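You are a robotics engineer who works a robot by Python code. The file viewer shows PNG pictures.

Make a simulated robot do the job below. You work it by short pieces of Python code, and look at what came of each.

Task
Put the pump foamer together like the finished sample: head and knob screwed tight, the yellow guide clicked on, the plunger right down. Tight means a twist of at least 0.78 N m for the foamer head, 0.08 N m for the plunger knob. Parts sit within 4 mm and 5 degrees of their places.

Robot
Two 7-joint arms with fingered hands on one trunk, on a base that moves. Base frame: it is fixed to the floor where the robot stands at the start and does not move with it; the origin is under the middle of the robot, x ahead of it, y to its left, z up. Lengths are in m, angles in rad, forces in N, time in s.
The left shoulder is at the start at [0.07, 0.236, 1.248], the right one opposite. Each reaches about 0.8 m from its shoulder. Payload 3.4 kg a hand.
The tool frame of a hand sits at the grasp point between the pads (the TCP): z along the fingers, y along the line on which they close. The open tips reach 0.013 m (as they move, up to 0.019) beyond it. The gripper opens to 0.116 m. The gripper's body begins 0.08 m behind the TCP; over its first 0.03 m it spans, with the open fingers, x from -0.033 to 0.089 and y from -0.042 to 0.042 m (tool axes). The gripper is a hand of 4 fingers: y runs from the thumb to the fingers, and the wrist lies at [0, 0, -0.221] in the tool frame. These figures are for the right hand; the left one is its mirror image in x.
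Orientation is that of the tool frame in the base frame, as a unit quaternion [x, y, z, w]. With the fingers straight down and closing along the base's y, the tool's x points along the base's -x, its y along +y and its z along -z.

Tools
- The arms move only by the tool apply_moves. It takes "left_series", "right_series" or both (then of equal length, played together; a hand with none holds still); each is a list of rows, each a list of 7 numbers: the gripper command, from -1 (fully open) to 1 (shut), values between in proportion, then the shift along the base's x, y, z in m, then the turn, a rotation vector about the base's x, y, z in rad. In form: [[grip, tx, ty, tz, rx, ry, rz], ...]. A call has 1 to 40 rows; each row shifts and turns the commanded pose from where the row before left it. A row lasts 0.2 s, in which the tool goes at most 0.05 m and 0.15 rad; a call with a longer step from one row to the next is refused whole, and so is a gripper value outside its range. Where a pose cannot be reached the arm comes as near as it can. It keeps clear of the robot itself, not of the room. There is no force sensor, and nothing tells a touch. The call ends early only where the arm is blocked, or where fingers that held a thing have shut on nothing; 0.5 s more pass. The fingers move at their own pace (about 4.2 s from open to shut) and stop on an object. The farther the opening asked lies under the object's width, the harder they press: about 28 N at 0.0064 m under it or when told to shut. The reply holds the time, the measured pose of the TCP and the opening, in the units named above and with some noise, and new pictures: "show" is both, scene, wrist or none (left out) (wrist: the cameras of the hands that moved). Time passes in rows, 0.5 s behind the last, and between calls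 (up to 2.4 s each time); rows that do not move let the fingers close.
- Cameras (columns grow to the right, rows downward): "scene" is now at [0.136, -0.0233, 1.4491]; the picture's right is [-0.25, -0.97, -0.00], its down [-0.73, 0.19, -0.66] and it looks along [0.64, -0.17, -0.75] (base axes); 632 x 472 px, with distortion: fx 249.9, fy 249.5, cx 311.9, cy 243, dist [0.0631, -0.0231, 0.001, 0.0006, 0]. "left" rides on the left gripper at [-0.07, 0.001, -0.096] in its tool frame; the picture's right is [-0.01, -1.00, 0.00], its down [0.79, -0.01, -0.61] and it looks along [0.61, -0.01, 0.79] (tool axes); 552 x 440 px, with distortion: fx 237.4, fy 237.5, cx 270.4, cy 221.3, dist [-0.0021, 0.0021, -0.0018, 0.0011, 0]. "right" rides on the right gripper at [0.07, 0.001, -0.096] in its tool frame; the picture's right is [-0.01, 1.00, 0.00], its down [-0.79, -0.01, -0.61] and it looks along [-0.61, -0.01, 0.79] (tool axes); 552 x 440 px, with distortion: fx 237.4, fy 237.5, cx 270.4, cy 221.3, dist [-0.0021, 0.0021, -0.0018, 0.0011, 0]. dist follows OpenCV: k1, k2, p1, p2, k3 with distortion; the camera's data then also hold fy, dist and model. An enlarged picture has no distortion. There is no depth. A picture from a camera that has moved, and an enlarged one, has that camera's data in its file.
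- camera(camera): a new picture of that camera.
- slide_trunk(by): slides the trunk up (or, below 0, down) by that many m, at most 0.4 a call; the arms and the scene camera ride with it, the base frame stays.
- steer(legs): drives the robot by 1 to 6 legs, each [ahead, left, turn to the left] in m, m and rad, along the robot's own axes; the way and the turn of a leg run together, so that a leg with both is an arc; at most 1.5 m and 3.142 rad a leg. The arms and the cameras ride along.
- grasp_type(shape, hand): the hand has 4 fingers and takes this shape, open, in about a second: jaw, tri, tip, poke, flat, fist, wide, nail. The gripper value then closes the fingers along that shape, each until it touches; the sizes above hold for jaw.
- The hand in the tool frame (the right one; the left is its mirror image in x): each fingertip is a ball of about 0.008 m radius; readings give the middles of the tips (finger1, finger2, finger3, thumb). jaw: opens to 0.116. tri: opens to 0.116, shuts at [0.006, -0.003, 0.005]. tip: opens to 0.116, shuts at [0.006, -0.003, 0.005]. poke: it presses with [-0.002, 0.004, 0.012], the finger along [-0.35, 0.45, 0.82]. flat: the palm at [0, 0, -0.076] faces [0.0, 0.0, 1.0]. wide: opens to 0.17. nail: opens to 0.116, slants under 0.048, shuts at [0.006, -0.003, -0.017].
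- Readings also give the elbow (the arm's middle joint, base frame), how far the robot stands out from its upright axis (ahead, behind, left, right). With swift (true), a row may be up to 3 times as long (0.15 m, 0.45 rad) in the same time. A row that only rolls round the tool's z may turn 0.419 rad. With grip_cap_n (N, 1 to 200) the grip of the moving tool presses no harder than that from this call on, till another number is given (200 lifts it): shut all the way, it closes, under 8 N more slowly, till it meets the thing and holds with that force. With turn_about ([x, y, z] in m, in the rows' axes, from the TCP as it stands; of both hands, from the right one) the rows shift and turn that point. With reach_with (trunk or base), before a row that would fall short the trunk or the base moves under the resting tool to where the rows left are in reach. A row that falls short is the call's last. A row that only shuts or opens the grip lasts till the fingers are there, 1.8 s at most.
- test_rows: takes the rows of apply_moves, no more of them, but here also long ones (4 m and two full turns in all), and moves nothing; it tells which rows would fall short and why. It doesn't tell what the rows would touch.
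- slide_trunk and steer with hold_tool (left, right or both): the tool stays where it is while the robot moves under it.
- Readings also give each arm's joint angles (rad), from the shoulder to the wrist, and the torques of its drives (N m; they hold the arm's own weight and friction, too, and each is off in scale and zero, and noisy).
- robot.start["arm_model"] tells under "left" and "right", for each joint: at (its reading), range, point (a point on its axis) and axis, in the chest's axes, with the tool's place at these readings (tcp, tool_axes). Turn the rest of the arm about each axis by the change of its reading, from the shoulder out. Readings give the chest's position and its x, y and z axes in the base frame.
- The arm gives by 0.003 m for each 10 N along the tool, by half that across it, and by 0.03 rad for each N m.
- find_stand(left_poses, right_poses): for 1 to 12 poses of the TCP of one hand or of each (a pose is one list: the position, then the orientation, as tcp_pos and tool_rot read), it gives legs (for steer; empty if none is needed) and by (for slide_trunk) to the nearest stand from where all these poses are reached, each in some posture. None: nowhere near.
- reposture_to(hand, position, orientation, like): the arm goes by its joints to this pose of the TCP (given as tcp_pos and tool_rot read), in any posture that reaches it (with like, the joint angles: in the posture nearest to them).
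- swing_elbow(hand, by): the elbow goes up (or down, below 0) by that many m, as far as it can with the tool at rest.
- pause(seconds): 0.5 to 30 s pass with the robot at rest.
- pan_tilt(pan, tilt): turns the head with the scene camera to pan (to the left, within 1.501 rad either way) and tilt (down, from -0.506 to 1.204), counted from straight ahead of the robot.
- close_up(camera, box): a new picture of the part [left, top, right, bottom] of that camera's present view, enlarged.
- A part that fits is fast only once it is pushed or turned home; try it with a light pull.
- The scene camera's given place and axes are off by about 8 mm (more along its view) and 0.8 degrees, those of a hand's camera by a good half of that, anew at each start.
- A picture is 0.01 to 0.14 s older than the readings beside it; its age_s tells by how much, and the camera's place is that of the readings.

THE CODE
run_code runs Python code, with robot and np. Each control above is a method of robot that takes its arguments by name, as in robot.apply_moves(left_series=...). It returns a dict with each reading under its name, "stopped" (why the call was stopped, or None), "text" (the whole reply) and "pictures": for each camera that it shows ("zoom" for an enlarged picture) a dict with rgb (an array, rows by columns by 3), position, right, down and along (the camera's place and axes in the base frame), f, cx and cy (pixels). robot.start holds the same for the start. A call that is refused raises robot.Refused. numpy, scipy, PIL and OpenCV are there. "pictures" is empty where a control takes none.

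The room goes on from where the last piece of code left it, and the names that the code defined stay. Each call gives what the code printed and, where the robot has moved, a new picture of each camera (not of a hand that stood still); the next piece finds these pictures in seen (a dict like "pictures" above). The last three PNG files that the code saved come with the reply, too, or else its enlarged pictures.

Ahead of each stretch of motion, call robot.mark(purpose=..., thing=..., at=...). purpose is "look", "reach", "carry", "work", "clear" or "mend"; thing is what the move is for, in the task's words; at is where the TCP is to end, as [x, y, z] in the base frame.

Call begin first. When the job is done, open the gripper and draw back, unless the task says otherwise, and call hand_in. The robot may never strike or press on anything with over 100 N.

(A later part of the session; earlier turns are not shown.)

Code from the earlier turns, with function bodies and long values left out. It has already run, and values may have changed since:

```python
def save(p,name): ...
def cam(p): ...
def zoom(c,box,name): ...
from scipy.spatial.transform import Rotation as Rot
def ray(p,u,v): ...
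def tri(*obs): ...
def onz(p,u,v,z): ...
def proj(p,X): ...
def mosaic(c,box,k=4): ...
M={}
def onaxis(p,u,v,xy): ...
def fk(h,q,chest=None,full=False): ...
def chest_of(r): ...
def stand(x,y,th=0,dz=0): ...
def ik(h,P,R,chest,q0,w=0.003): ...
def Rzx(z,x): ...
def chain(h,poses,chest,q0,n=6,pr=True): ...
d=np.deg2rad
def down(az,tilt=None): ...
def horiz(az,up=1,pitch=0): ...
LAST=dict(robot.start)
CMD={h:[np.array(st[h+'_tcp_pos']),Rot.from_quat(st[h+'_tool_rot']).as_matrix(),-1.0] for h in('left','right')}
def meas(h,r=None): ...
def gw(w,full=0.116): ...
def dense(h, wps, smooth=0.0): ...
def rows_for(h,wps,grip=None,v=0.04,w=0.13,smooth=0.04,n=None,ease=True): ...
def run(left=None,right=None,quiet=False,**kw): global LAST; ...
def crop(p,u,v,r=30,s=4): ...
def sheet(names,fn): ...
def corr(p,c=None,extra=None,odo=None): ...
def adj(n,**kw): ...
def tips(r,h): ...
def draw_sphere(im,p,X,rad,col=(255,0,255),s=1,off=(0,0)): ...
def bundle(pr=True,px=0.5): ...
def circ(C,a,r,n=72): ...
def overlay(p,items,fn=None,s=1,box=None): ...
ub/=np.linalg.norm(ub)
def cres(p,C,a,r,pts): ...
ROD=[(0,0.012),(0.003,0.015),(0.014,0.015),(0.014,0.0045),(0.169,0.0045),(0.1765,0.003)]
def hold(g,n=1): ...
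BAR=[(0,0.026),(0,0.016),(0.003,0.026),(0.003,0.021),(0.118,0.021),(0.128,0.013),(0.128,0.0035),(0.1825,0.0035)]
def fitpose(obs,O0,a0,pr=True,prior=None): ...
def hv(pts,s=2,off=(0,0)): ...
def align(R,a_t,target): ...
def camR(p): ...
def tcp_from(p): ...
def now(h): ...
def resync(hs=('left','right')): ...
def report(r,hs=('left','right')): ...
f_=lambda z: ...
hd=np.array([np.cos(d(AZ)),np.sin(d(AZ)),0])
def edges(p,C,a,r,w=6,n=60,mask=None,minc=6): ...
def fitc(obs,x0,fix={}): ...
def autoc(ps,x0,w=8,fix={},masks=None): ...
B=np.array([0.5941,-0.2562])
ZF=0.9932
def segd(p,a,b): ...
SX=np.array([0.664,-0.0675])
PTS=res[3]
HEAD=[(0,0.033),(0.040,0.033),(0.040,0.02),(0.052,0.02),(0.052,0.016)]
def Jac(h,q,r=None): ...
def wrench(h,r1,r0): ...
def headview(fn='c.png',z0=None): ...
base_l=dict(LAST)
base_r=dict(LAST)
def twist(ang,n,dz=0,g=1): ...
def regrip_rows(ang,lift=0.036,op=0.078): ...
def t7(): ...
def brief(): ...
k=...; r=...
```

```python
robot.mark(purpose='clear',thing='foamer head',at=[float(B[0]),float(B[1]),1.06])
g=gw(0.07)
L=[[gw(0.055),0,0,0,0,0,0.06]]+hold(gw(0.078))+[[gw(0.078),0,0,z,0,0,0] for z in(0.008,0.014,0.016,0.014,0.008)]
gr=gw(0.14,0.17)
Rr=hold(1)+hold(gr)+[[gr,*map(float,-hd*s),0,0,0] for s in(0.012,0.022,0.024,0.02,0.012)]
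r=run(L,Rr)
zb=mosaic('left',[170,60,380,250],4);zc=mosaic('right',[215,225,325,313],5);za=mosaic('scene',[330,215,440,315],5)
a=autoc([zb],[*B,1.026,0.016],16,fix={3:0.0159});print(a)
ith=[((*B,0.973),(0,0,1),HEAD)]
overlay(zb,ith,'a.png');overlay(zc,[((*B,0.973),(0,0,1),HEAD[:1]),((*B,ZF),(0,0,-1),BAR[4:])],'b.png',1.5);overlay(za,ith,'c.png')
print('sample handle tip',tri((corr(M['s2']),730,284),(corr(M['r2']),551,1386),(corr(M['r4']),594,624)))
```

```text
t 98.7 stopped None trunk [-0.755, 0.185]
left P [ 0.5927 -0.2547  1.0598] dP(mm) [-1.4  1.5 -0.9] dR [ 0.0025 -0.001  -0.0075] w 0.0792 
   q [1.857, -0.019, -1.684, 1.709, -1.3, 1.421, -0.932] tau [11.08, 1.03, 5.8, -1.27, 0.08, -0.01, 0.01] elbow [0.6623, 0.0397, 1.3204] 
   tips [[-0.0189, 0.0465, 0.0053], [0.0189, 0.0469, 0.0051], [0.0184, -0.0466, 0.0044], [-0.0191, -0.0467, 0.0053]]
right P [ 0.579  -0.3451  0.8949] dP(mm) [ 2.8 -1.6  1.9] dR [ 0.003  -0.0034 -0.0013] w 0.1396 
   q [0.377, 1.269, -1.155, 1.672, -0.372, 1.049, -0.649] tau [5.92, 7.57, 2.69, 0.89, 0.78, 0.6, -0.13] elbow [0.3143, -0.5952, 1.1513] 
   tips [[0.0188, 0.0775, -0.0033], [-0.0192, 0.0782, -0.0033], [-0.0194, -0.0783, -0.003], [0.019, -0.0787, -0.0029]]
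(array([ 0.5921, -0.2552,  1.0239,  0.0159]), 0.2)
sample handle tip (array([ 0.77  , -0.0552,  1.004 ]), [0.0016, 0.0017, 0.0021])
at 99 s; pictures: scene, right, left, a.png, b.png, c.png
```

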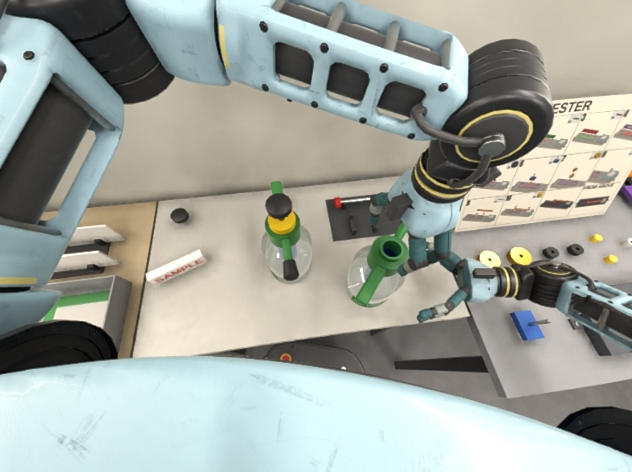

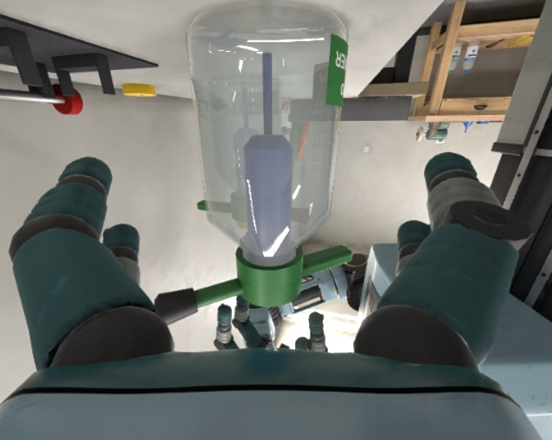

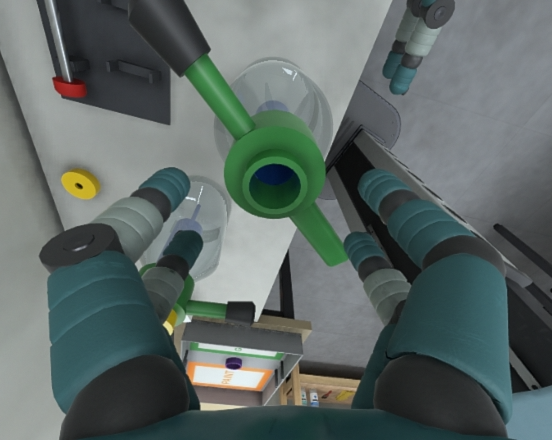

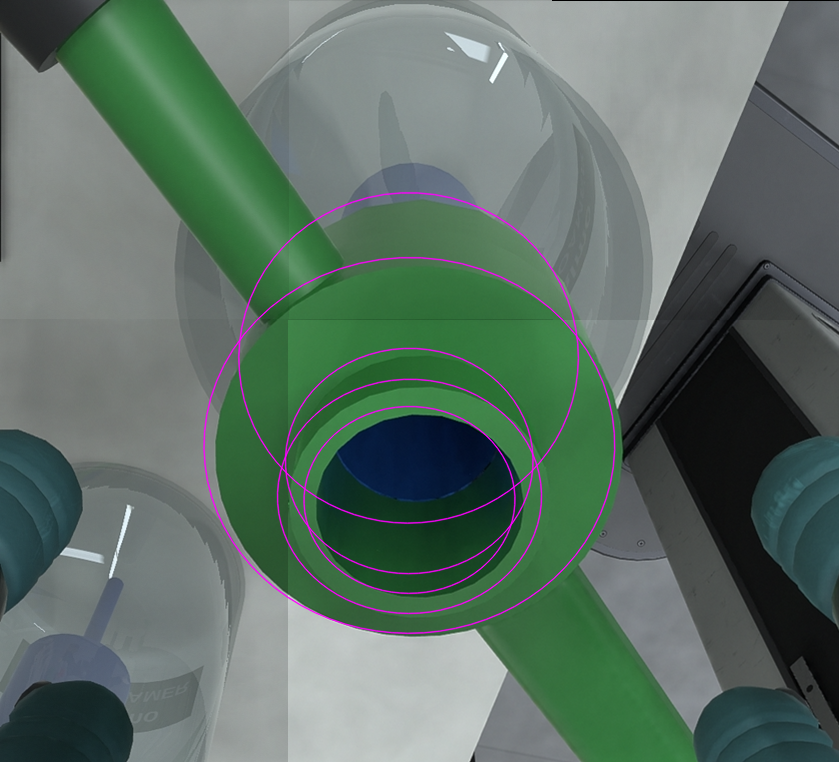

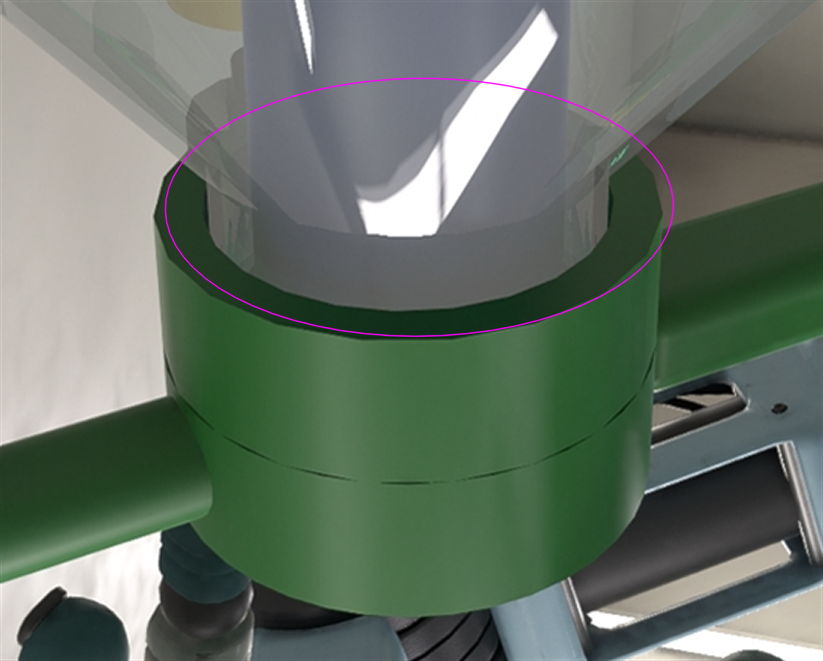

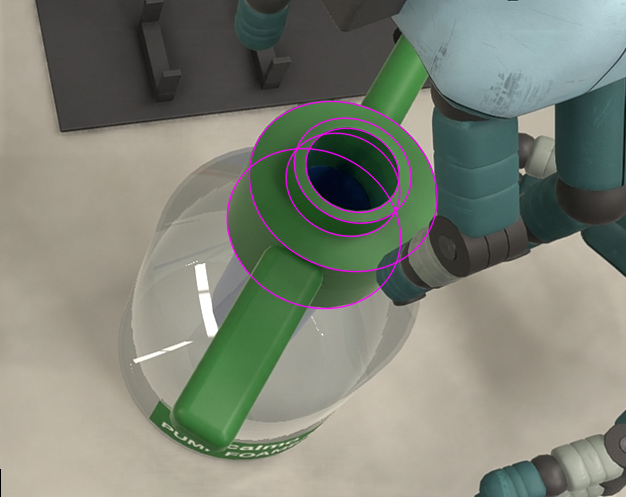

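```python
def cap(a,b,r,name,step=0.01):
    a=np.array(a,float);b=np.array(b,float);n=max(2,int(np.linalg.norm(b-a)/step));return [(name,a+(b-a)*s,r) for s in np.linspace(0,1,n)]
nz=np.array([np.cos(d(-22)),np.sin(d(-22))]);sh=(np.array([0.77,-0.0552])-SX);sh/=np.linalg.norm(sh)
OB=cap((*B,0.83),(*B,0.92),0.058,'bottle')+cap((*B,0.98),(*B,1.0),0.035,'head')+cap((*(B-nz*0.1),1.003),(*(B+nz*0.1),1.003),0.013,'nozzle/handle')
OB+=cap((*SX,0.83),(*SX,0.92),0.058,'sample')+cap((*SX,0.98),(*SX,1.01),0.035,'s-head')+cap((*SX,1.03),(*SX,1.066),0.023,'s-knob')+cap((*(SX-sh*0.1),1.003),(*(SX+sh*0.098),1.003),0.013,'s-handle')
for y in np.arange(-0.515,-0.8,-0.02): OB+=cap((0.731,y,0.806),(0.887,y,1.062),0.003,'board',0.02)
OBP=np.array([o[1] for o in OB]);OBR=np.array([o[2] for o in OB])
wn=np.array([ub[1],-ub[0],0])
def body(h,q,ch):
    P,R,pts,_=fk(h,q,ch,True);sg=1 if h=='right' else -1;S=[]
    for x in(-0.019,0.019):
        for y in(-1,1): S+=[('knuckle',P+R@[x,y*0.066,-0.04],0.013),('finger',P+R@[x,y*0.045,-0.06],0.012),('palm',P+R@[x*0.6,y*0.02,-0.1],0.026)]
    S+=[('cam',P+R@[sg*0.075,0,-0.1],0.02),('cable',P+R@[sg*0.06,0,-0.125],0.015),('box',P+R@[-sg*0.035,0,-0.105],0.016)]
    S+=cap(P-R[:,2]*0.14,P-R[:,2]*0.19,0.036,'hand',0.02)+[('wrist',pts[5],0.055)]+cap(pts[3],pts[5],0.042,'forearm',0.02)+[('elbow',pts[3],0.07)]
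    return S
def clear(h,rows,q0=None,held=[]):
    ch=chest_of(LAST);q=np.array(q0 if q0 is not None else LAST[h+'_joint angles']);P,R=CMD[h][0].copy(),CMD[h][1].copy();worst={};we=0
    for i,row in enumerate(rows):
        P=P+row[1:4];R=Rot.from_rotvec(row[4:7]).as_matrix()@R;q,e=ik(h,P,R,ch,q);we=max(we,e)
        for n,X,rad in body(h,q,ch)+[('held',P+R@np.array(p),rr) for p,rr in held]:
            dd=np.linalg.norm(OBP-X,axis=1)-OBR-rad;j=dd.argmin()
            for key,v in(((n,OB[j][0]),dd[j]),((n,'back edge'),-(X-PTS['tFR'])@wn-rad),((n,'table'),X[2]-rad-0.8)):
                if v<worst.get(key,(9,))[0]: worst[key]=(round(float(v),3),i)
    print(h,'ikerr %.4f'%we,'q',q.round(2),'elbow',fk(h,q,ch,True)[2][3].round(3),sorted([(v,k) for k,v in worst.items()])[:7]);return q
resync()
RT=PTS['rodtip'];Or=RT+ub*0.1765;print(Or)
Rrod=Rzx(np.array([0,0,-1])*np.cos(d(12))+wn*np.sin(d(12)),-ub);Prod=Or-ub*0.140-Rrod[:,2]*0.005
from scipy.spatial.transform import Slerp
def mixR(A,Bm,s): return Rot.from_rotvec(Rot.from_matrix(Bm@A.T).as_rotvec()*s).as_matrix()@A
R0=CMD['right'][1]
rwr=rows_for('right',[((0.66,-0.39,0.91),mixR(R0,Rrod,0.3)),((0.78,-0.375,0.92),mixR(R0,Rrod,0.8)),(Prod-Rrod[:,2]*0.045,Rrod)],grip=gw(0.034,0.17),v=0.03,smooth=0.04)
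clear('right',rwr)
rwl=rows_for('left',[((0.60,-0.24,1.125),down(135)),((0.70,-0.03,1.135),down(240)),((0.77,0.10,1.08),down(310)),((0.80,0.10,0.95),down(355))],grip=gw(0.062),w=0.145,smooth=0.05)
clear('left',rwl,held=[((0,0.045,0),0.03),((0,-0.045,0),0.03)])
print(len(rwr),len(rwl));print(robot.test_rows(left_series=rwl,right_series=rwr+hold(rwr[-1][0],len(rwl)-len(rwr)))['text'])
```

```text
[ 0.8297 -0.1988  0.8332]
right ikerr 0.0000 q [ 1.21  0.52 -1.49  1.32 -1.97  1.22  0.57] elbow [ 0.525 -0.492  1.16 ] [((0.033, 0), ('cam', 'table')), ((0.037, 12), ('knuckle', 'back edge')), ((0.056, 9), ('cam', 'board')), ((0.059, 0), ('cable', 'table')), ((0.063, 12), ('finger', 'back edge')), ((0.065, 1), ('knuckle', 'bottle')), ((0.065, 10), ('palm', 'nozzle/handle'))]
left ikerr 0.0000 q [ 1.91  1.02 -2.23  1.84 -1.49  1.18  2.43] elbow [0.612 0.311 1.286] [((0.014, 0), ('held', 'head')), ((0.014, 11), ('held', 's-knob')), ((0.049, 31), ('wrist', 'back edge')), ((0.053, 31), ('box', 'back edge')), ((0.055, 26), ('knuckle', 'back edge')), ((0.062, 31), ('forearm', 'back edge')), ((0.064, 31), ('palm', 'back edge'))]
13 32
every row is in reach
left fingertips at the last pose, as now bent (base frame): [[0.779, 0.054, 0.946], [0.817, 0.05, 0.946], [0.825, 0.144, 0.946], [0.787, 0.147, 0.946]]
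right fingertips at the last pose, as now bent (base frame): [[0.753, -0.364, 0.868], [0.75, -0.326, 0.868], [0.902, -0.315, 0.9], [0.905, -0.353, 0.9]]
at 99 s; pictures: scene
```

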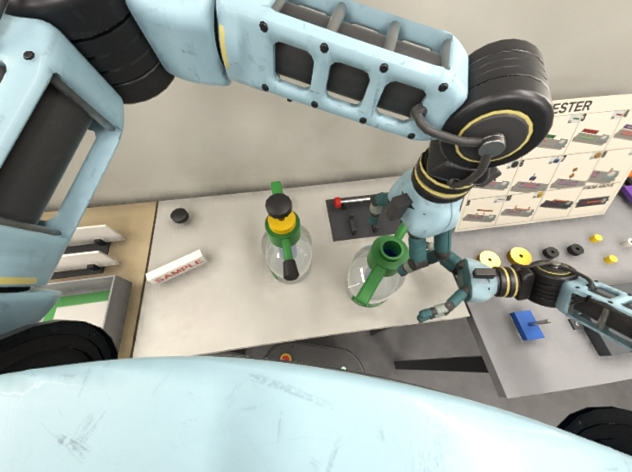

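```python
rwr=rows_for('right',[((0.66,-0.39,0.91),mixR(R0,Rrod,0.3)),((0.78,-0.375,0.92),mixR(R0,Rrod,0.8)),(Prod-Rrod[:,2]*0.045,Rrod)],grip=gw(0.034,0.17),v=0.03,smooth=0.04,n=30)
robot.mark(purpose='reach',thing='plunger',at=list(map(float,Prod)))
r=run(rwl,rwr)
zc=mosaic('right',[130,0,410,300],3);za=mosaic('scene',[320,165,425,245],6)
it=[(Or,-ub,ROD)]
overlay(zc,it,'a.png');overlay(za,it,'b.png',1.5);
```

```text
t 106.4 stopped None trunk [-0.755, 0.185]
left P [0.8011 0.1015 0.9512] dP(mm) [1.1 1.5 1.2] dR [0.0028 0.0016 0.006 ] w 0.0621 
   q [1.859, 1.047, -2.152, 1.85, -1.52, 1.218, 2.447] tau [10.49, -2.81, 5.64, -0.06, 0.12, 0.04, 0.07] elbow [0.6105, 0.3174, 1.2786] 
   tips [[-0.0186, 0.0394, 0.0043], [0.0194, 0.039, 0.0052], [0.019, -0.0389, 0.0053], [-0.0183, -0.0389, 0.0049]]
right P [ 0.8276 -0.339   0.8793] dP(mm) [-2.   0.2 -2.8] dR [-0.0062  0.0044 -0.0042] w 0.0334 
   q [1.21, 0.527, -1.508, 1.349, -1.974, 1.216, 0.597] tau [13.98, 0.52, 3.61, 0.79, -0.21, -0.15, -0.07] elbow [0.524, -0.495, 1.1607] 
   tips [[0.0191, 0.0255, 0.0055], [-0.02, 0.0253, 0.0049], [-0.0194, -0.0262, 0.0056], [0.019, -0.0244, 0.0054]]
at 106 s; pictures: scene, right, left, a.png, b.png
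```

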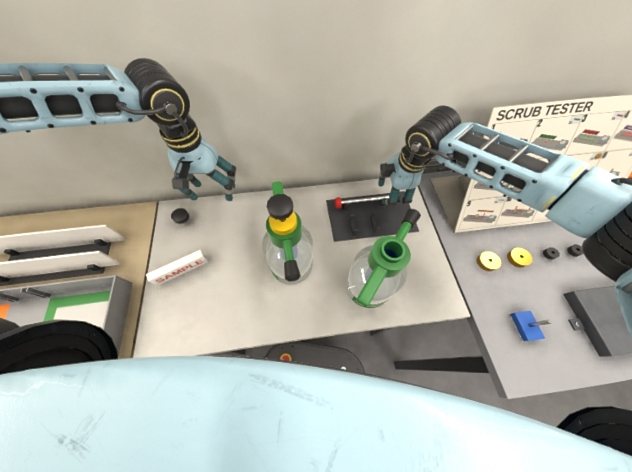

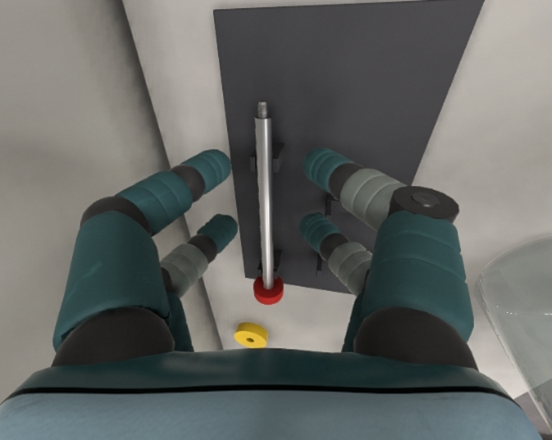

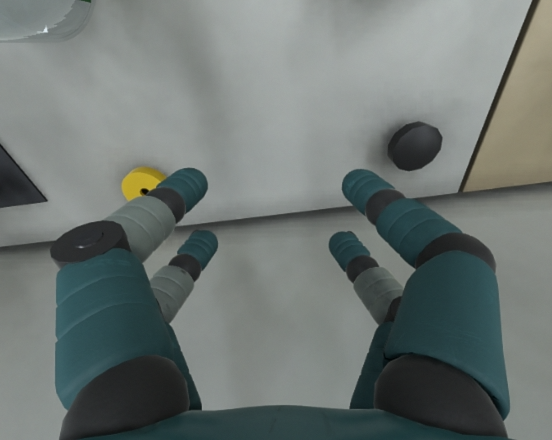

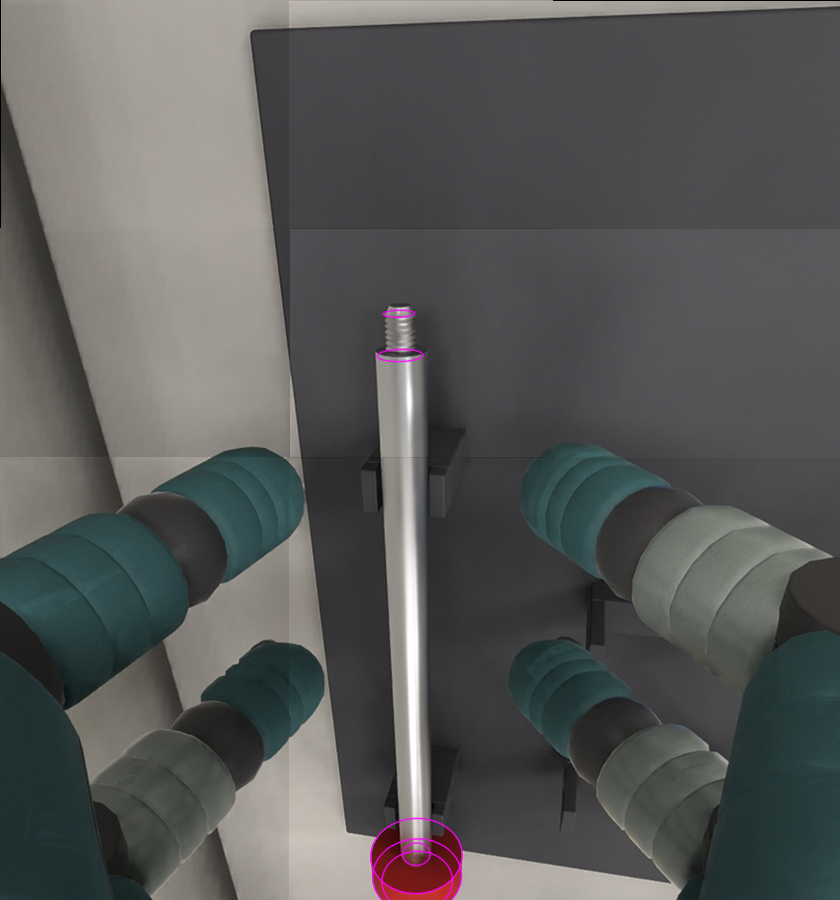

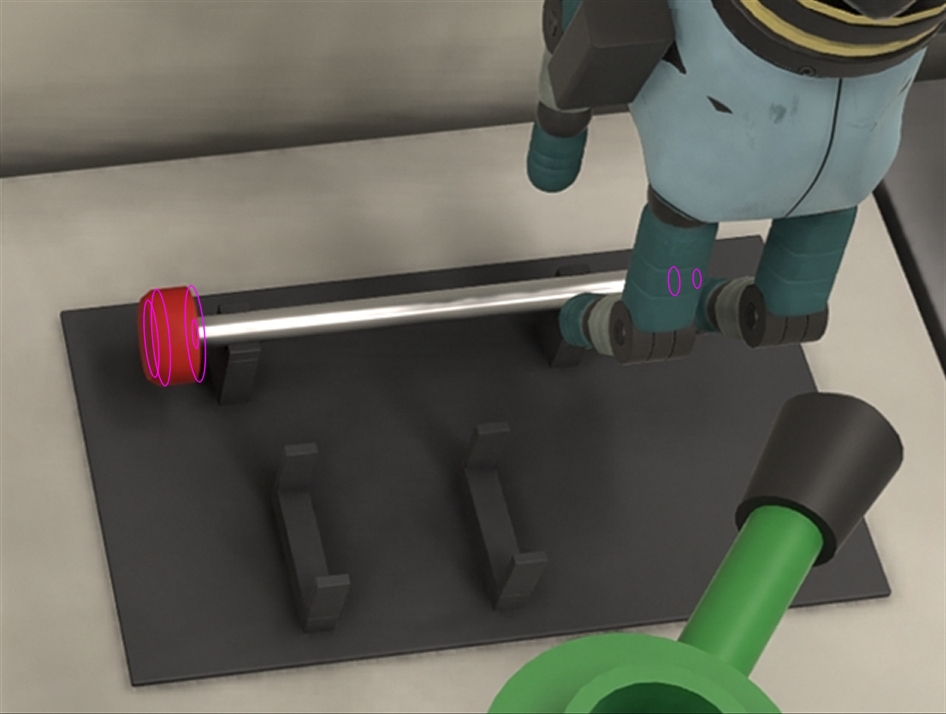

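```python
Or=Or+ub*0.001;ROD=[(0,0.012),(0.003,0.015),(0.0145,0.015),(0.0145,0.0047),(0.1705,0.0047),(0.179,0.0025)]
resync(['right'])
r=run(right=rows_for('right',[(Prod,Rrod)],v=0.015))
zc=mosaic('right',[130,0,410,300],3);overlay(zc,[(Or,-ub,ROD)],'b.png')
P,R=now('right');e=R.T@(Or-ub*0.141-P);print('rod in tool',e)
if abs(e[1])<0.004 and abs(e[2]-0.005)<0.003:
    r=run(right=hold(1,2))
    robot.mark(purpose='carry',thing='plunger',at=[float(B[0]),float(B[1]),1.056])
    r=run(right=rows_for('right',[(CMD['right'][0]+[-0.004,0,0.045],None)],v=0.018))
zc=mosaic('right',[130,0,410,330],3);za=mosaic('scene',[320,165,425,245],6);P,R=now('right')
it=[(P+R@[-0.141,0,0.005],R[:,0],ROD)]
overlay(zc,it,'a.png');overlay(za,it,'c.png',1.5);
```

```text
t 108.1 stopped None trunk [-0.755, 0.185]
right P [ 0.8386 -0.3367  0.8389] dP(mm) [-0.3  1.9  0.8] dR [ 0.0021 -0.002  -0.0018] w 0.0334 
   q [1.152, 0.449, -1.522, 1.189, -1.988, 1.121, 0.534] tau [14.03, -0.12, 3.22, 0.39, -0.22, -0.24, -0.13] elbow [0.5318, -0.4775, 1.1467] 
   tips [[0.0191, 0.0255, 0.0055], [-0.02, 0.0253, 0.0049], [-0.0194, -0.0262, 0.0056], [0.019, -0.0244, 0.0054]]
rod in tool [0.0019 0.0001 0.0058]
t 110.1 stopped None trunk [-0.755, 0.185]
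right P [ 0.8389 -0.337   0.8386] dP(mm) [0.1 1.6 0.6] dR [ 0.0014 -0.0024 -0.0018] w 0.0063 
   q [1.152, 0.449, -1.522, 1.187, -1.988, 1.121, 0.532] tau [15.27, -0.56, 3.39, 0.5, -0.21, -0.18, -0.05] elbow [0.5318, -0.4775, 1.1467] 
   tips [[0.0191, 0.0098, 0.0036], [-0.0183, 0.0101, 0.0045], [-0.0197, -0.008, 0.0041], [0.0188, -0.008, 0.004]]
t 111.6 stopped None trunk [-0.755, 0.185]
right P [ 0.8366 -0.3398  0.8841] dP(mm) [ 1.7 -1.3  1. ] dR [-0.0004 -0.0019 -0.0019] w 0.0063 
   q [1.213, 0.513, -1.496, 1.318, -1.965, 1.213, 0.572] tau [15.18, 0.47, 3.86, 0.5, -0.08, -0.13, -0.11] elbow [0.5239, -0.4898, 1.1616] 
   tips [[0.0191, 0.0098, 0.0036], [-0.0183, 0.0101, 0.0045], [-0.0197, -0.008, 0.0041], [0.0188, -0.008, 0.004]]
at 112 s; pictures: scene, right, b.png, a.png, c.png
```

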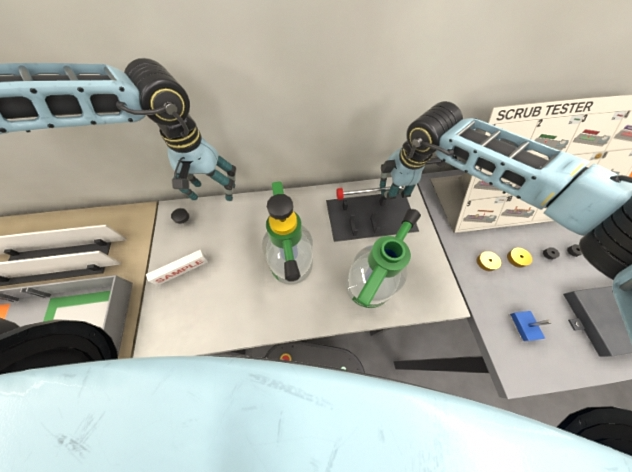

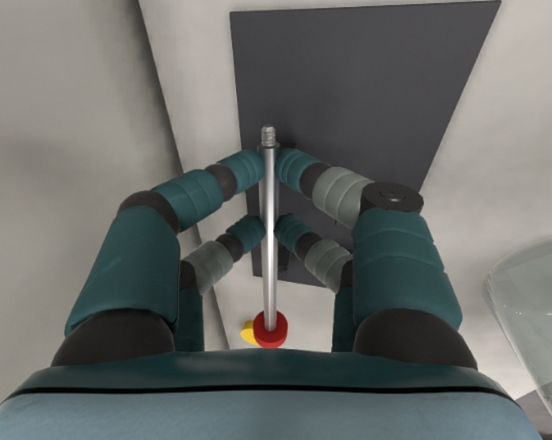

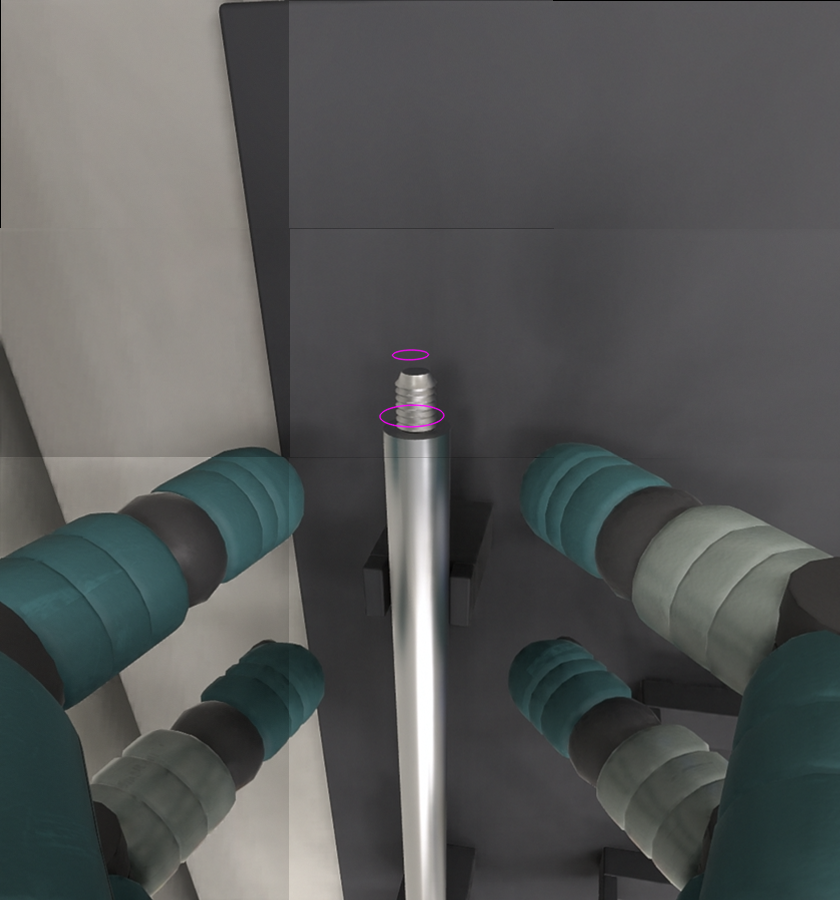

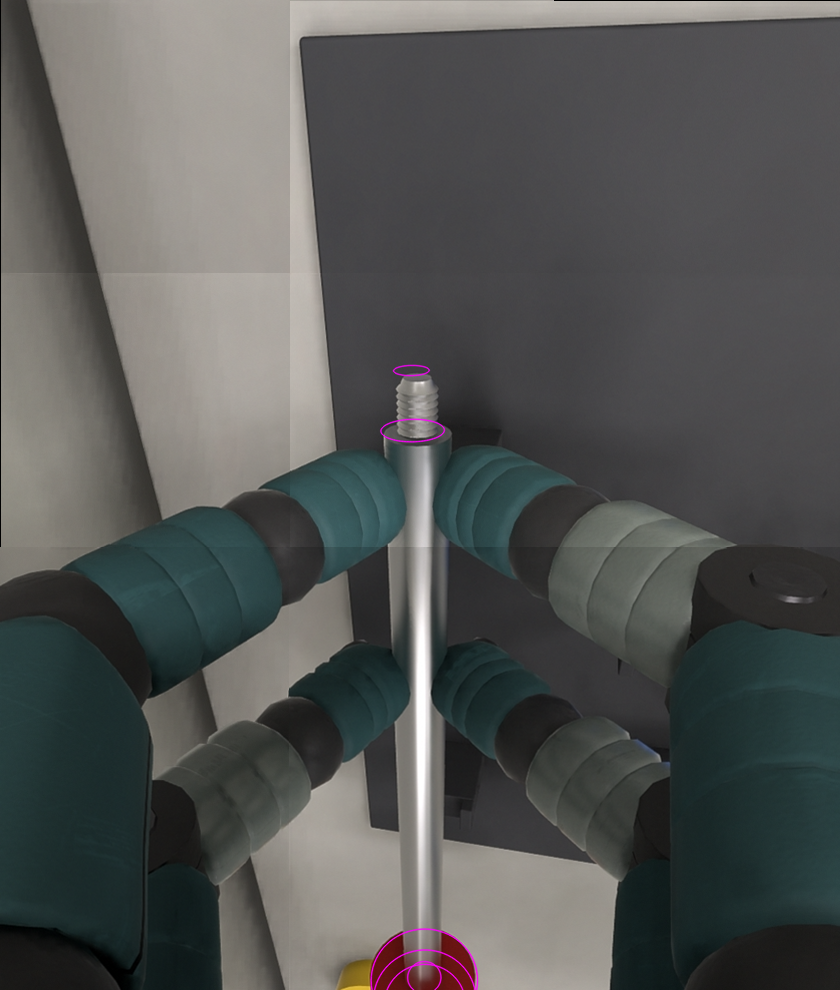

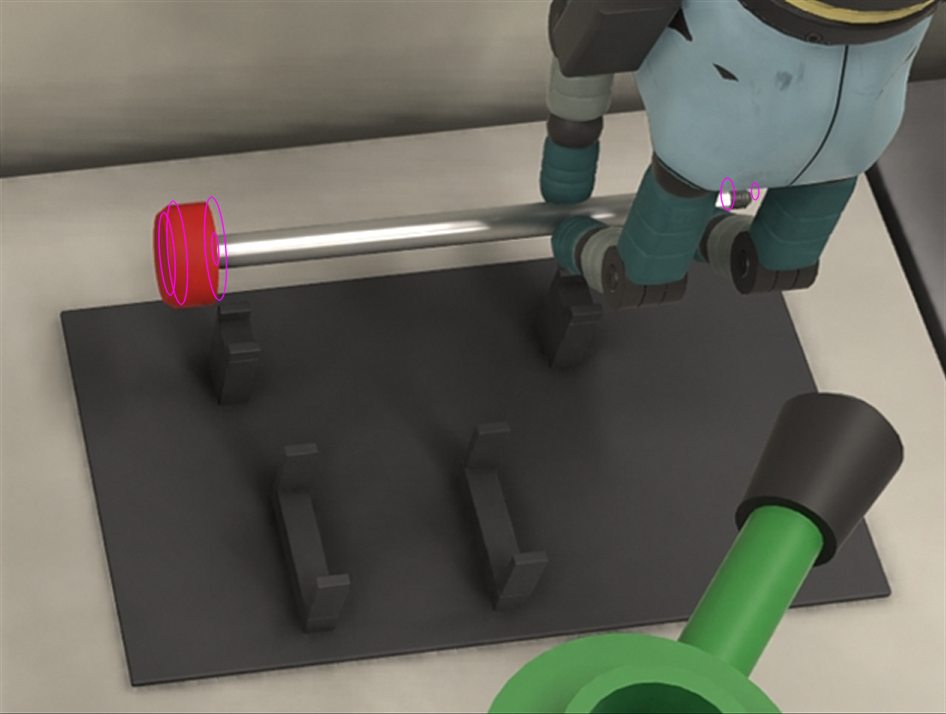

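```python
resync(['right']);R0=CMD['right'][1];P0=CMD['right'][0]
AZ2=85;ZC=1.025
Rend=horiz(AZ2,1,0);Rpre=horiz(AZ2,-1,0);Ot=np.array([-0.1425,0.0005,0.005])
Pend=np.array([*B,ZC+0.012])-Rend@Ot
from scipy.interpolate import CubicSpline
cs=CubicSpline([0,0.25,0.55,0.85,1],[P0,(0.80,-0.33,1.02),(0.72,-0.30,1.16),(0.62,-0.266,1.215),Pend+[0,0,0.02]],bc_type='natural')
wps=[]
for s in np.linspace(0,1,21)[1:]:
    sp=np.clip((s-0.1)/0.85,0,1);sr=np.clip((s-0.2)/0.75,0,1)
    wps.append((cs(s),mixR(R0,Rpre,sp)@Rot.from_rotvec([0,0,np.pi*sr]).as_matrix()))
wps.append((Pend,Rend))
rwr=rows_for('right',wps,v=0.035,w=0.14,smooth=0.02)
q=clear('right',rwr,held=[((-0.135,0,0.005),0.018),((-0.07,0,0.005),0.005)])
print(len(rwr),robot.test_rows(right_series=rwr+[[1,0,0,-0.04,0,0,0]]*3)['text'])
chain('right',[('in',Pend-[0,0,0.12],Rend)],chest_of(LAST),q);
```

```text
right ikerr 0.0000 q [ 1.67  1.51 -1.92  2.24 -0.01  0.96  2.9 ] elbow [ 0.305 -0.61   1.244] [((-0.008, 32), ('held', 'head')), ((0.032, 0), ('knuckle', 'back edge')), ((0.034, 3), ('knuckle', 'nozzle/handle')), ((0.049, 12), ('held', 'back edge')), ((0.057, 3), ('finger', 'nozzle/handle')), ((0.057, 27), ('held', 'nozzle/handle')), ((0.058, 0), ('finger', 'back edge'))]
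33 every row is in reach
right fingertips at the last pose, as now bent (base frame): [[0.602, -0.257, 1.078], [0.602, -0.258, 1.04], [0.584, -0.256, 1.04], [0.584, -0.256, 1.078]]
in [ 1.41  1.33 -2.05  2.04  0.05  0.98  2.49] err 0.0000 worst 0.0000 elbow [ 0.348 -0.607  1.222]
at 112 s; pictures: scene
```

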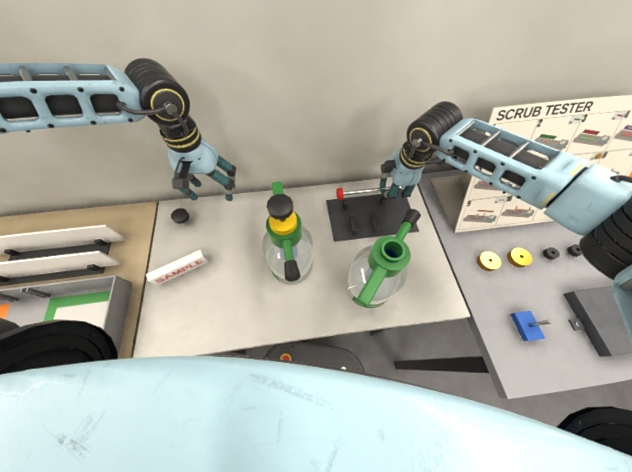

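```python
r=run(right=rwr)
P,R=now('right')
zc=mosaic('right',[215,115,325,350],5);za=mosaic('scene',[360,165,480,285],6)
it=[(P+R@Ot,R[:,0],ROD),((*B,0.973),(0,0,1),HEAD[3:])]
overlay(zc,it,'a.png');overlay(za,it,'b.png',1.5);
```

```text
t 119.0 stopped None trunk [-0.755, 0.185]
right P [ 0.5937 -0.2602  1.1776] dP(mm) [ 0.5  0.9 -1.9] dR [-0.0065 -0.0044  0.0023] w 0.0063 
   q [1.178, 1.518, -1.412, 2.251, -0.051, 0.956, 2.932] tau [7.06, 1.91, 3.31, 0.12, 1.01, 0.18, -0.04] elbow [0.2993, -0.6104, 1.2352] 
   tips [[0.0191, 0.0098, 0.0036], [-0.0183, 0.0101, 0.0045], [-0.0197, -0.008, 0.0041], [0.0189, -0.0081, 0.0042]]
at 119 s; pictures: scene, right, a.png, b.png
```

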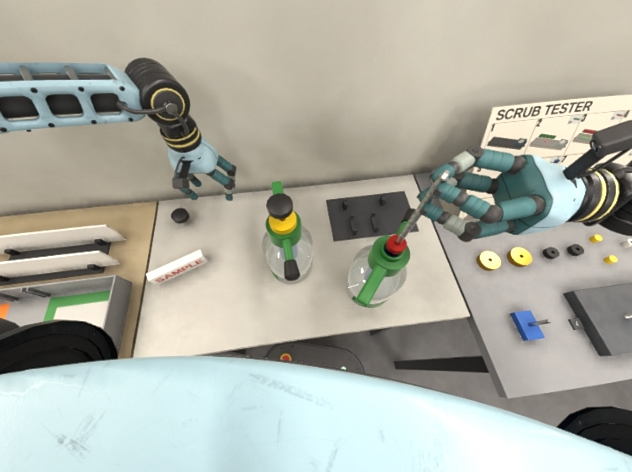

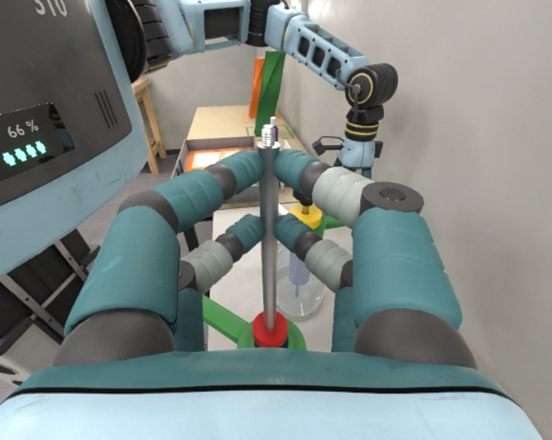

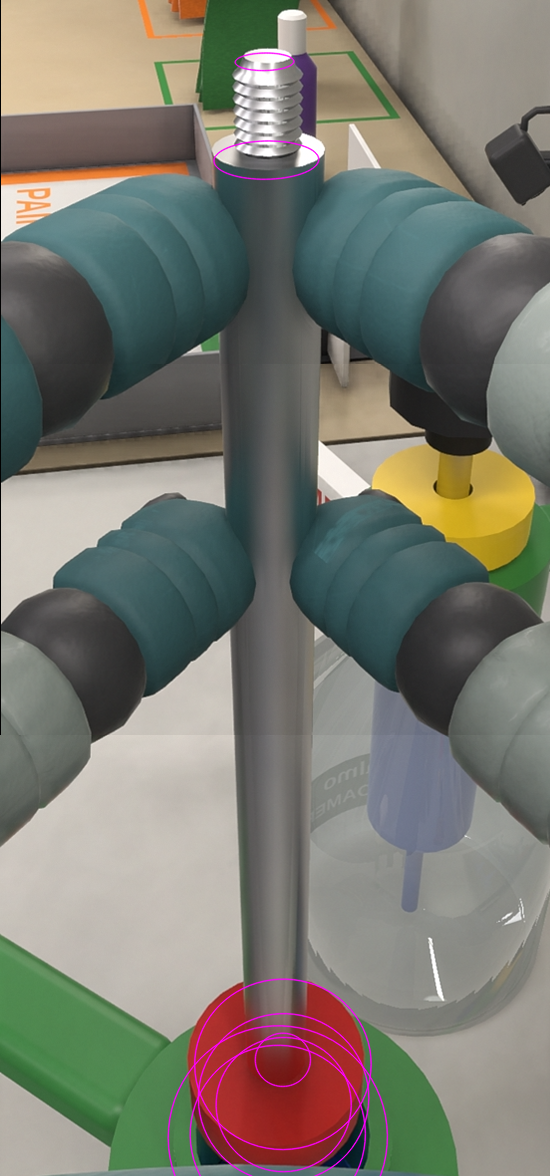

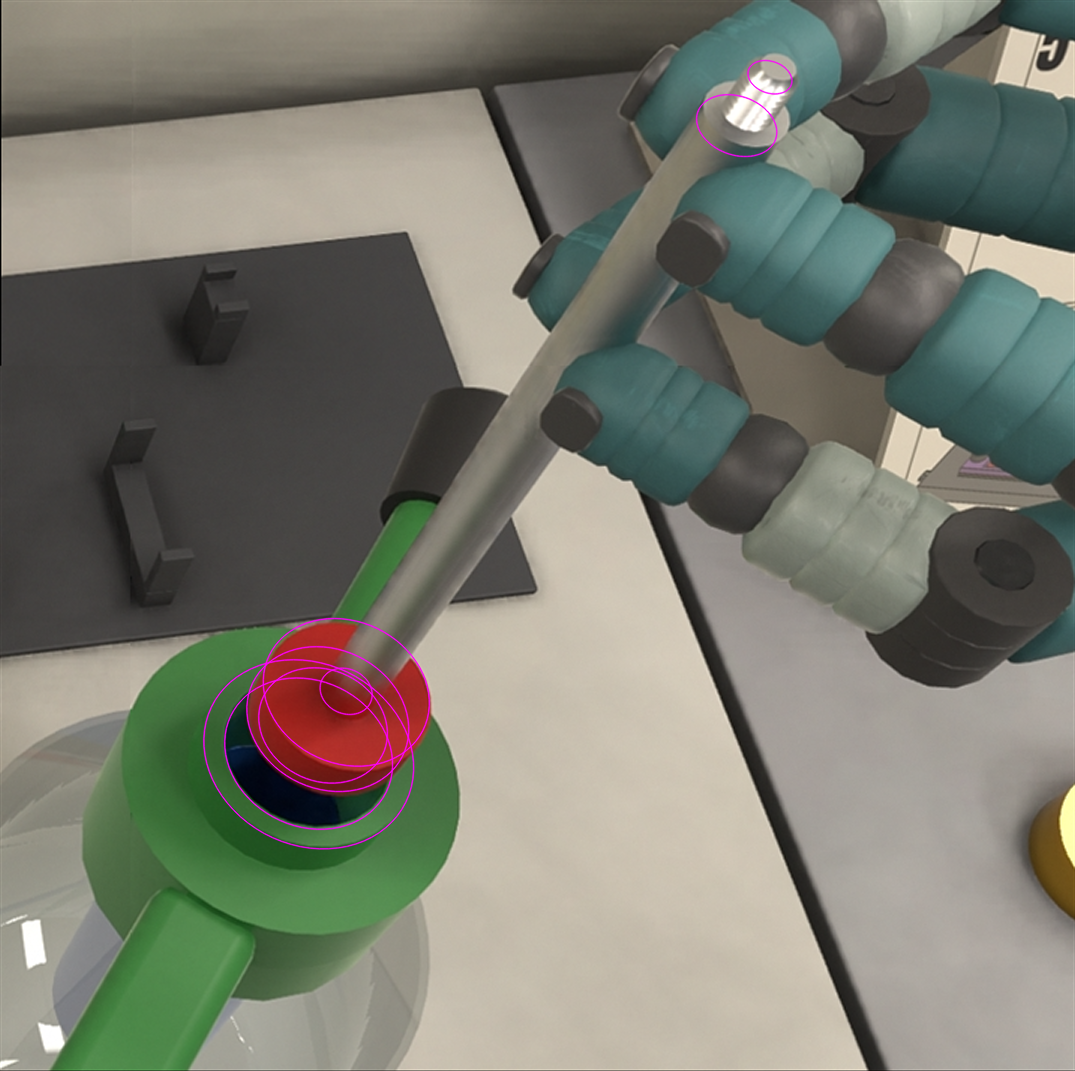

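```python
hcol=autoc([za],[*B,ZC,0.0159],5,fix={2:ZC,3:0.0159},masks=[lambda u,v:v*1.5>745+(u*1.5-225)*0.3]);print('bore',hcol)
O,ax=fitpose([(za,(0.179,0),hv([(779,67)],1.5)),(za,(0.0145,0.015),hv([(263,683),(330,622),(429,705),(360,768)],1.5)),(za,(0.003,0.015),hv([(247,708),(345,792),(280,770)],1.5)),
 (za,(None,0.0047),hv([(345,645),(408,662),(490,425),(545,460)],1.5)),
 (zc,(0.179,0),[(267,55)]),(zc,(0.0145,0.015),[(188,1062),(364,1062),(276,1147),(235,988)]),(zc,(None,0.0047),[(223,430),(318,430),(240,900),(309,900)])],P+R@Ot,R[:,0])
print(O,ax)
hr=fitc([(zc,[(110,1160),(140,1085),(185,1030),(375,1024),(430,1080),(456,1160)])],[*B,1.013,0.033],fix={2:1.013,3:0.033});print('head in right cam',hr)
pr_=fitc([(zc,[(188,1062),(364,1062),(276,1147),(235,988)])],[*B,O[2]+0.0145,0.015],fix={2:O[2]+0.0145,3:0.015});print('piston in right cam',pr_)
ps_=fitc([(za,hv([(263,683),(330,622),(429,705),(360,768)],1.5))],[*B,O[2]+0.0145,0.015],fix={2:O[2]+0.0145,3:0.015});print('piston in scene',ps_)
off=((pr_[0]-hr[0])[:2]+(ps_[0]-hcol[0])[:2])/2;print('offset',off)
Ot=R.T@(O-P);at=R.T@ax;resync(['right']);base_r=dict(LAST)
Rv=align(R,at,[0,0,1]);Otgt=O[:2]-off;f_=lambda z:np.array([*Otgt,z])-Rv@Ot
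assert np.linalg.norm(off)<0.004
r=run(right=rows_for('right',[(f_(ZC+0.004),Rv),(f_(ZC-0.016),Rv)],v=0.006,smooth=0.002));print(wrench('right',LAST,base_r))
P,R=now('right')
zc=mosaic('right',[215,262,325,350],5);za=mosaic('scene',[350,190,460,310],6)
it=[(P+R@Ot,R@at,ROD),((*B,0.973),(0,0,1),HEAD[3:])]
overlay(zc,it,'a.png');overlay(za,it,'b.png',1.5);
```

```text
bore (array([ 0.5946, -0.2562,  1.025 ,  0.0159]), 0.09)
rms 1.52 max 3.2 sd(mm,mrad) [0.1 0.1 0.1 0.9 1.1]
[ 0.5942 -0.256   1.0358] [0.0026 0.001  1.    ]
head in right cam (array([ 0.5953, -0.2566,  1.013 ,  0.033 ]), 0.34)
piston in right cam (array([ 0.5941, -0.2561,  1.0503,  0.015 ]), 0.41)
piston in scene (array([ 0.5942, -0.2557,  1.0503,  0.015 ]), 0.08)
offset [-0.0008  0.0005]
t 120.7 stopped None trunk [-0.755, 0.185]
right P [ 0.5905 -0.2625  1.1521] dP(mm) [-3.5 -1.6  1.3] dR [-0.0002  0.0018  0.002 ] w 0.0063 
   q [1.126, 1.499, -1.443, 2.224, -0.063, 0.963, 2.854] tau [6.18, 3.16, 3.16, 0.78, 1.0, 0.32, -0.09] elbow [0.3059, -0.6099, 1.2295] 
   tips [[0.0191, 0.0098, 0.0036], [-0.0183, 0.0101, 0.0045], [-0.0197, -0.008, 0.0041], [0.0189, -0.0081, 0.0042]]
[-7.1513 -1.3404  0.9532 -0.1513 -0.046  -1.4254]
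at 121 s; pictures: scene, right, a.png, b.png
```

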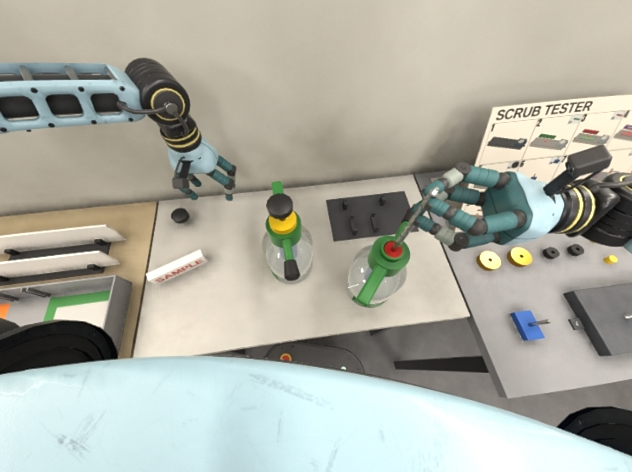

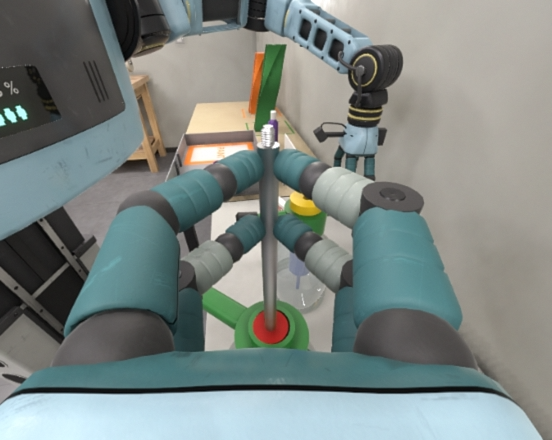

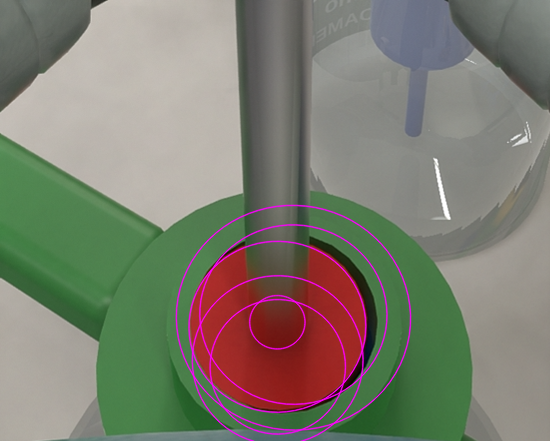

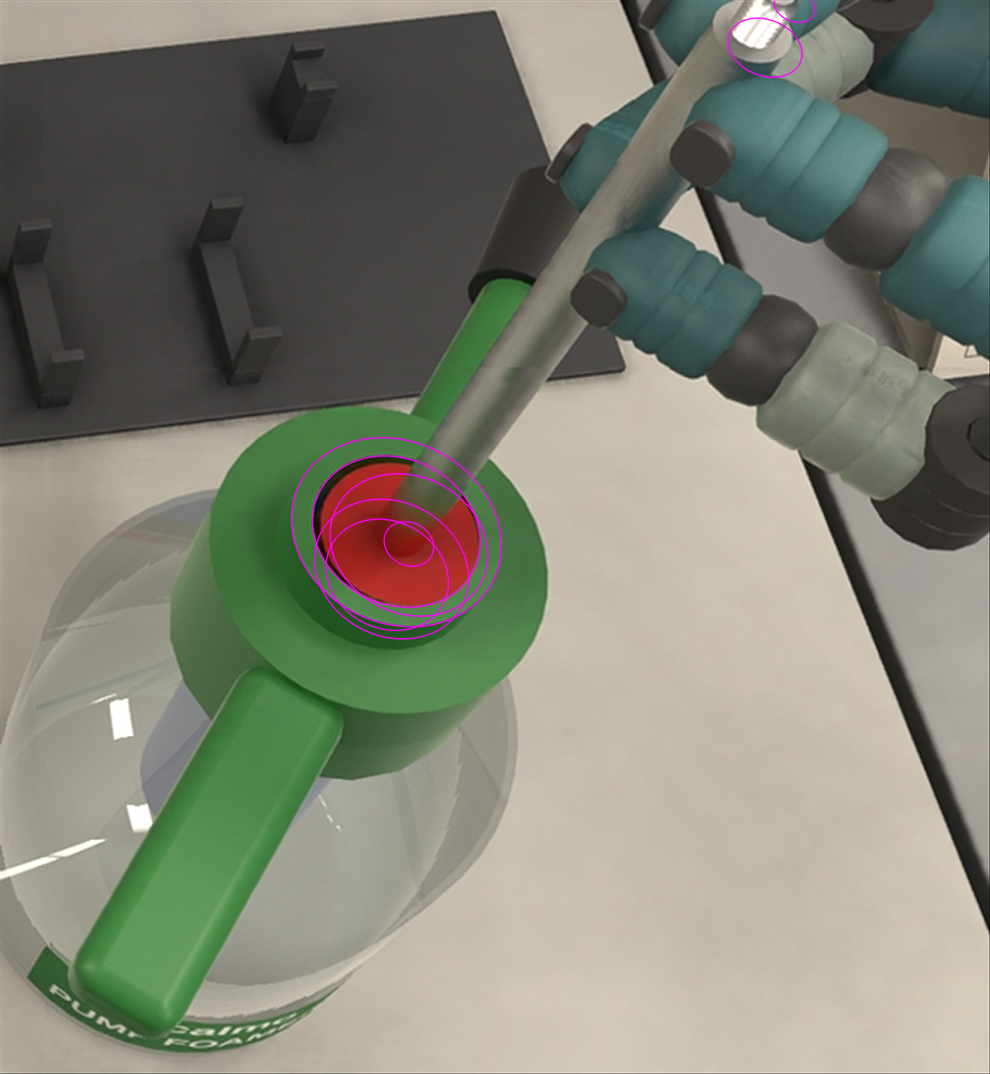

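```python
r=run(right=[[1,0.0002,0,-0.007,0,0,0]]*4);w=wrench('right',LAST,base_r);print(w)
P,R=now('right')
if abs(P[2]-CMD['right'][0][2])<0.004 and w[2]>-12:
    r=run(right=rows_for('right',[(CMD['right'][0]+[0,0,-0.067],None)],v=0.011));print(wrench('right',LAST,base_r))
P,R=now('right')
zc=mosaic('right',[200,110,340,300],4);za=mosaic('scene',[340,205,450,315],6)
it=[(P+R@Ot,R@at,ROD),((*B,0.973),(0,0,1),HEAD[3:])]
overlay(zc,it,'a.png');overlay(za,it,'b.png',1.5);
```

```text
t 122.0 stopped None trunk [-0.755, 0.185]
right P [ 0.5932 -0.2613  1.1234] dP(mm) [-1.7 -0.5  0.6] dR [0.0002 0.0036 0.0004] w 0.0063 
   q [1.072, 1.461, -1.477, 2.18, -0.077, 0.963, 2.775] tau [6.41, 2.97, 3.17, 0.7, 0.88, 0.37, -0.08] elbow [0.3141, -0.6099, 1.2211] 
   tips [[0.0191, 0.0098, 0.0036], [-0.0183, 0.0101, 0.0045], [-0.0197, -0.008, 0.0041], [0.0189, -0.0081, 0.0042]]
[-5.8969 -1.2546  1.3375 -0.3504 -0.0181 -1.0544]
t 124.2 stopped None trunk [-0.755, 0.185]
right P [ 0.5925 -0.2621  1.0567] dP(mm) [-2.4 -1.3  0.9] dR [0.     0.0011 0.0017] w 0.0058 
   q [0.949, 1.361, -1.539, 2.049, -0.094, 0.984, 2.599] tau [6.78, 3.21, 3.12, 1.1, 0.82, 0.45, -0.06] elbow [0.3299, -0.6082, 1.1975] 
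   tips [[0.0191, 0.0098, 0.0036], [-0.0183, 0.0101, 0.0045], [-0.0197, -0.008, 0.0041], [0.0189, -0.0081, 0.0042]]
[-7.2656 -1.012   3.8852 -0.9042  0.0483 -1.2428]
at 124 s; pictures: scene, right, a.png, b.png
```

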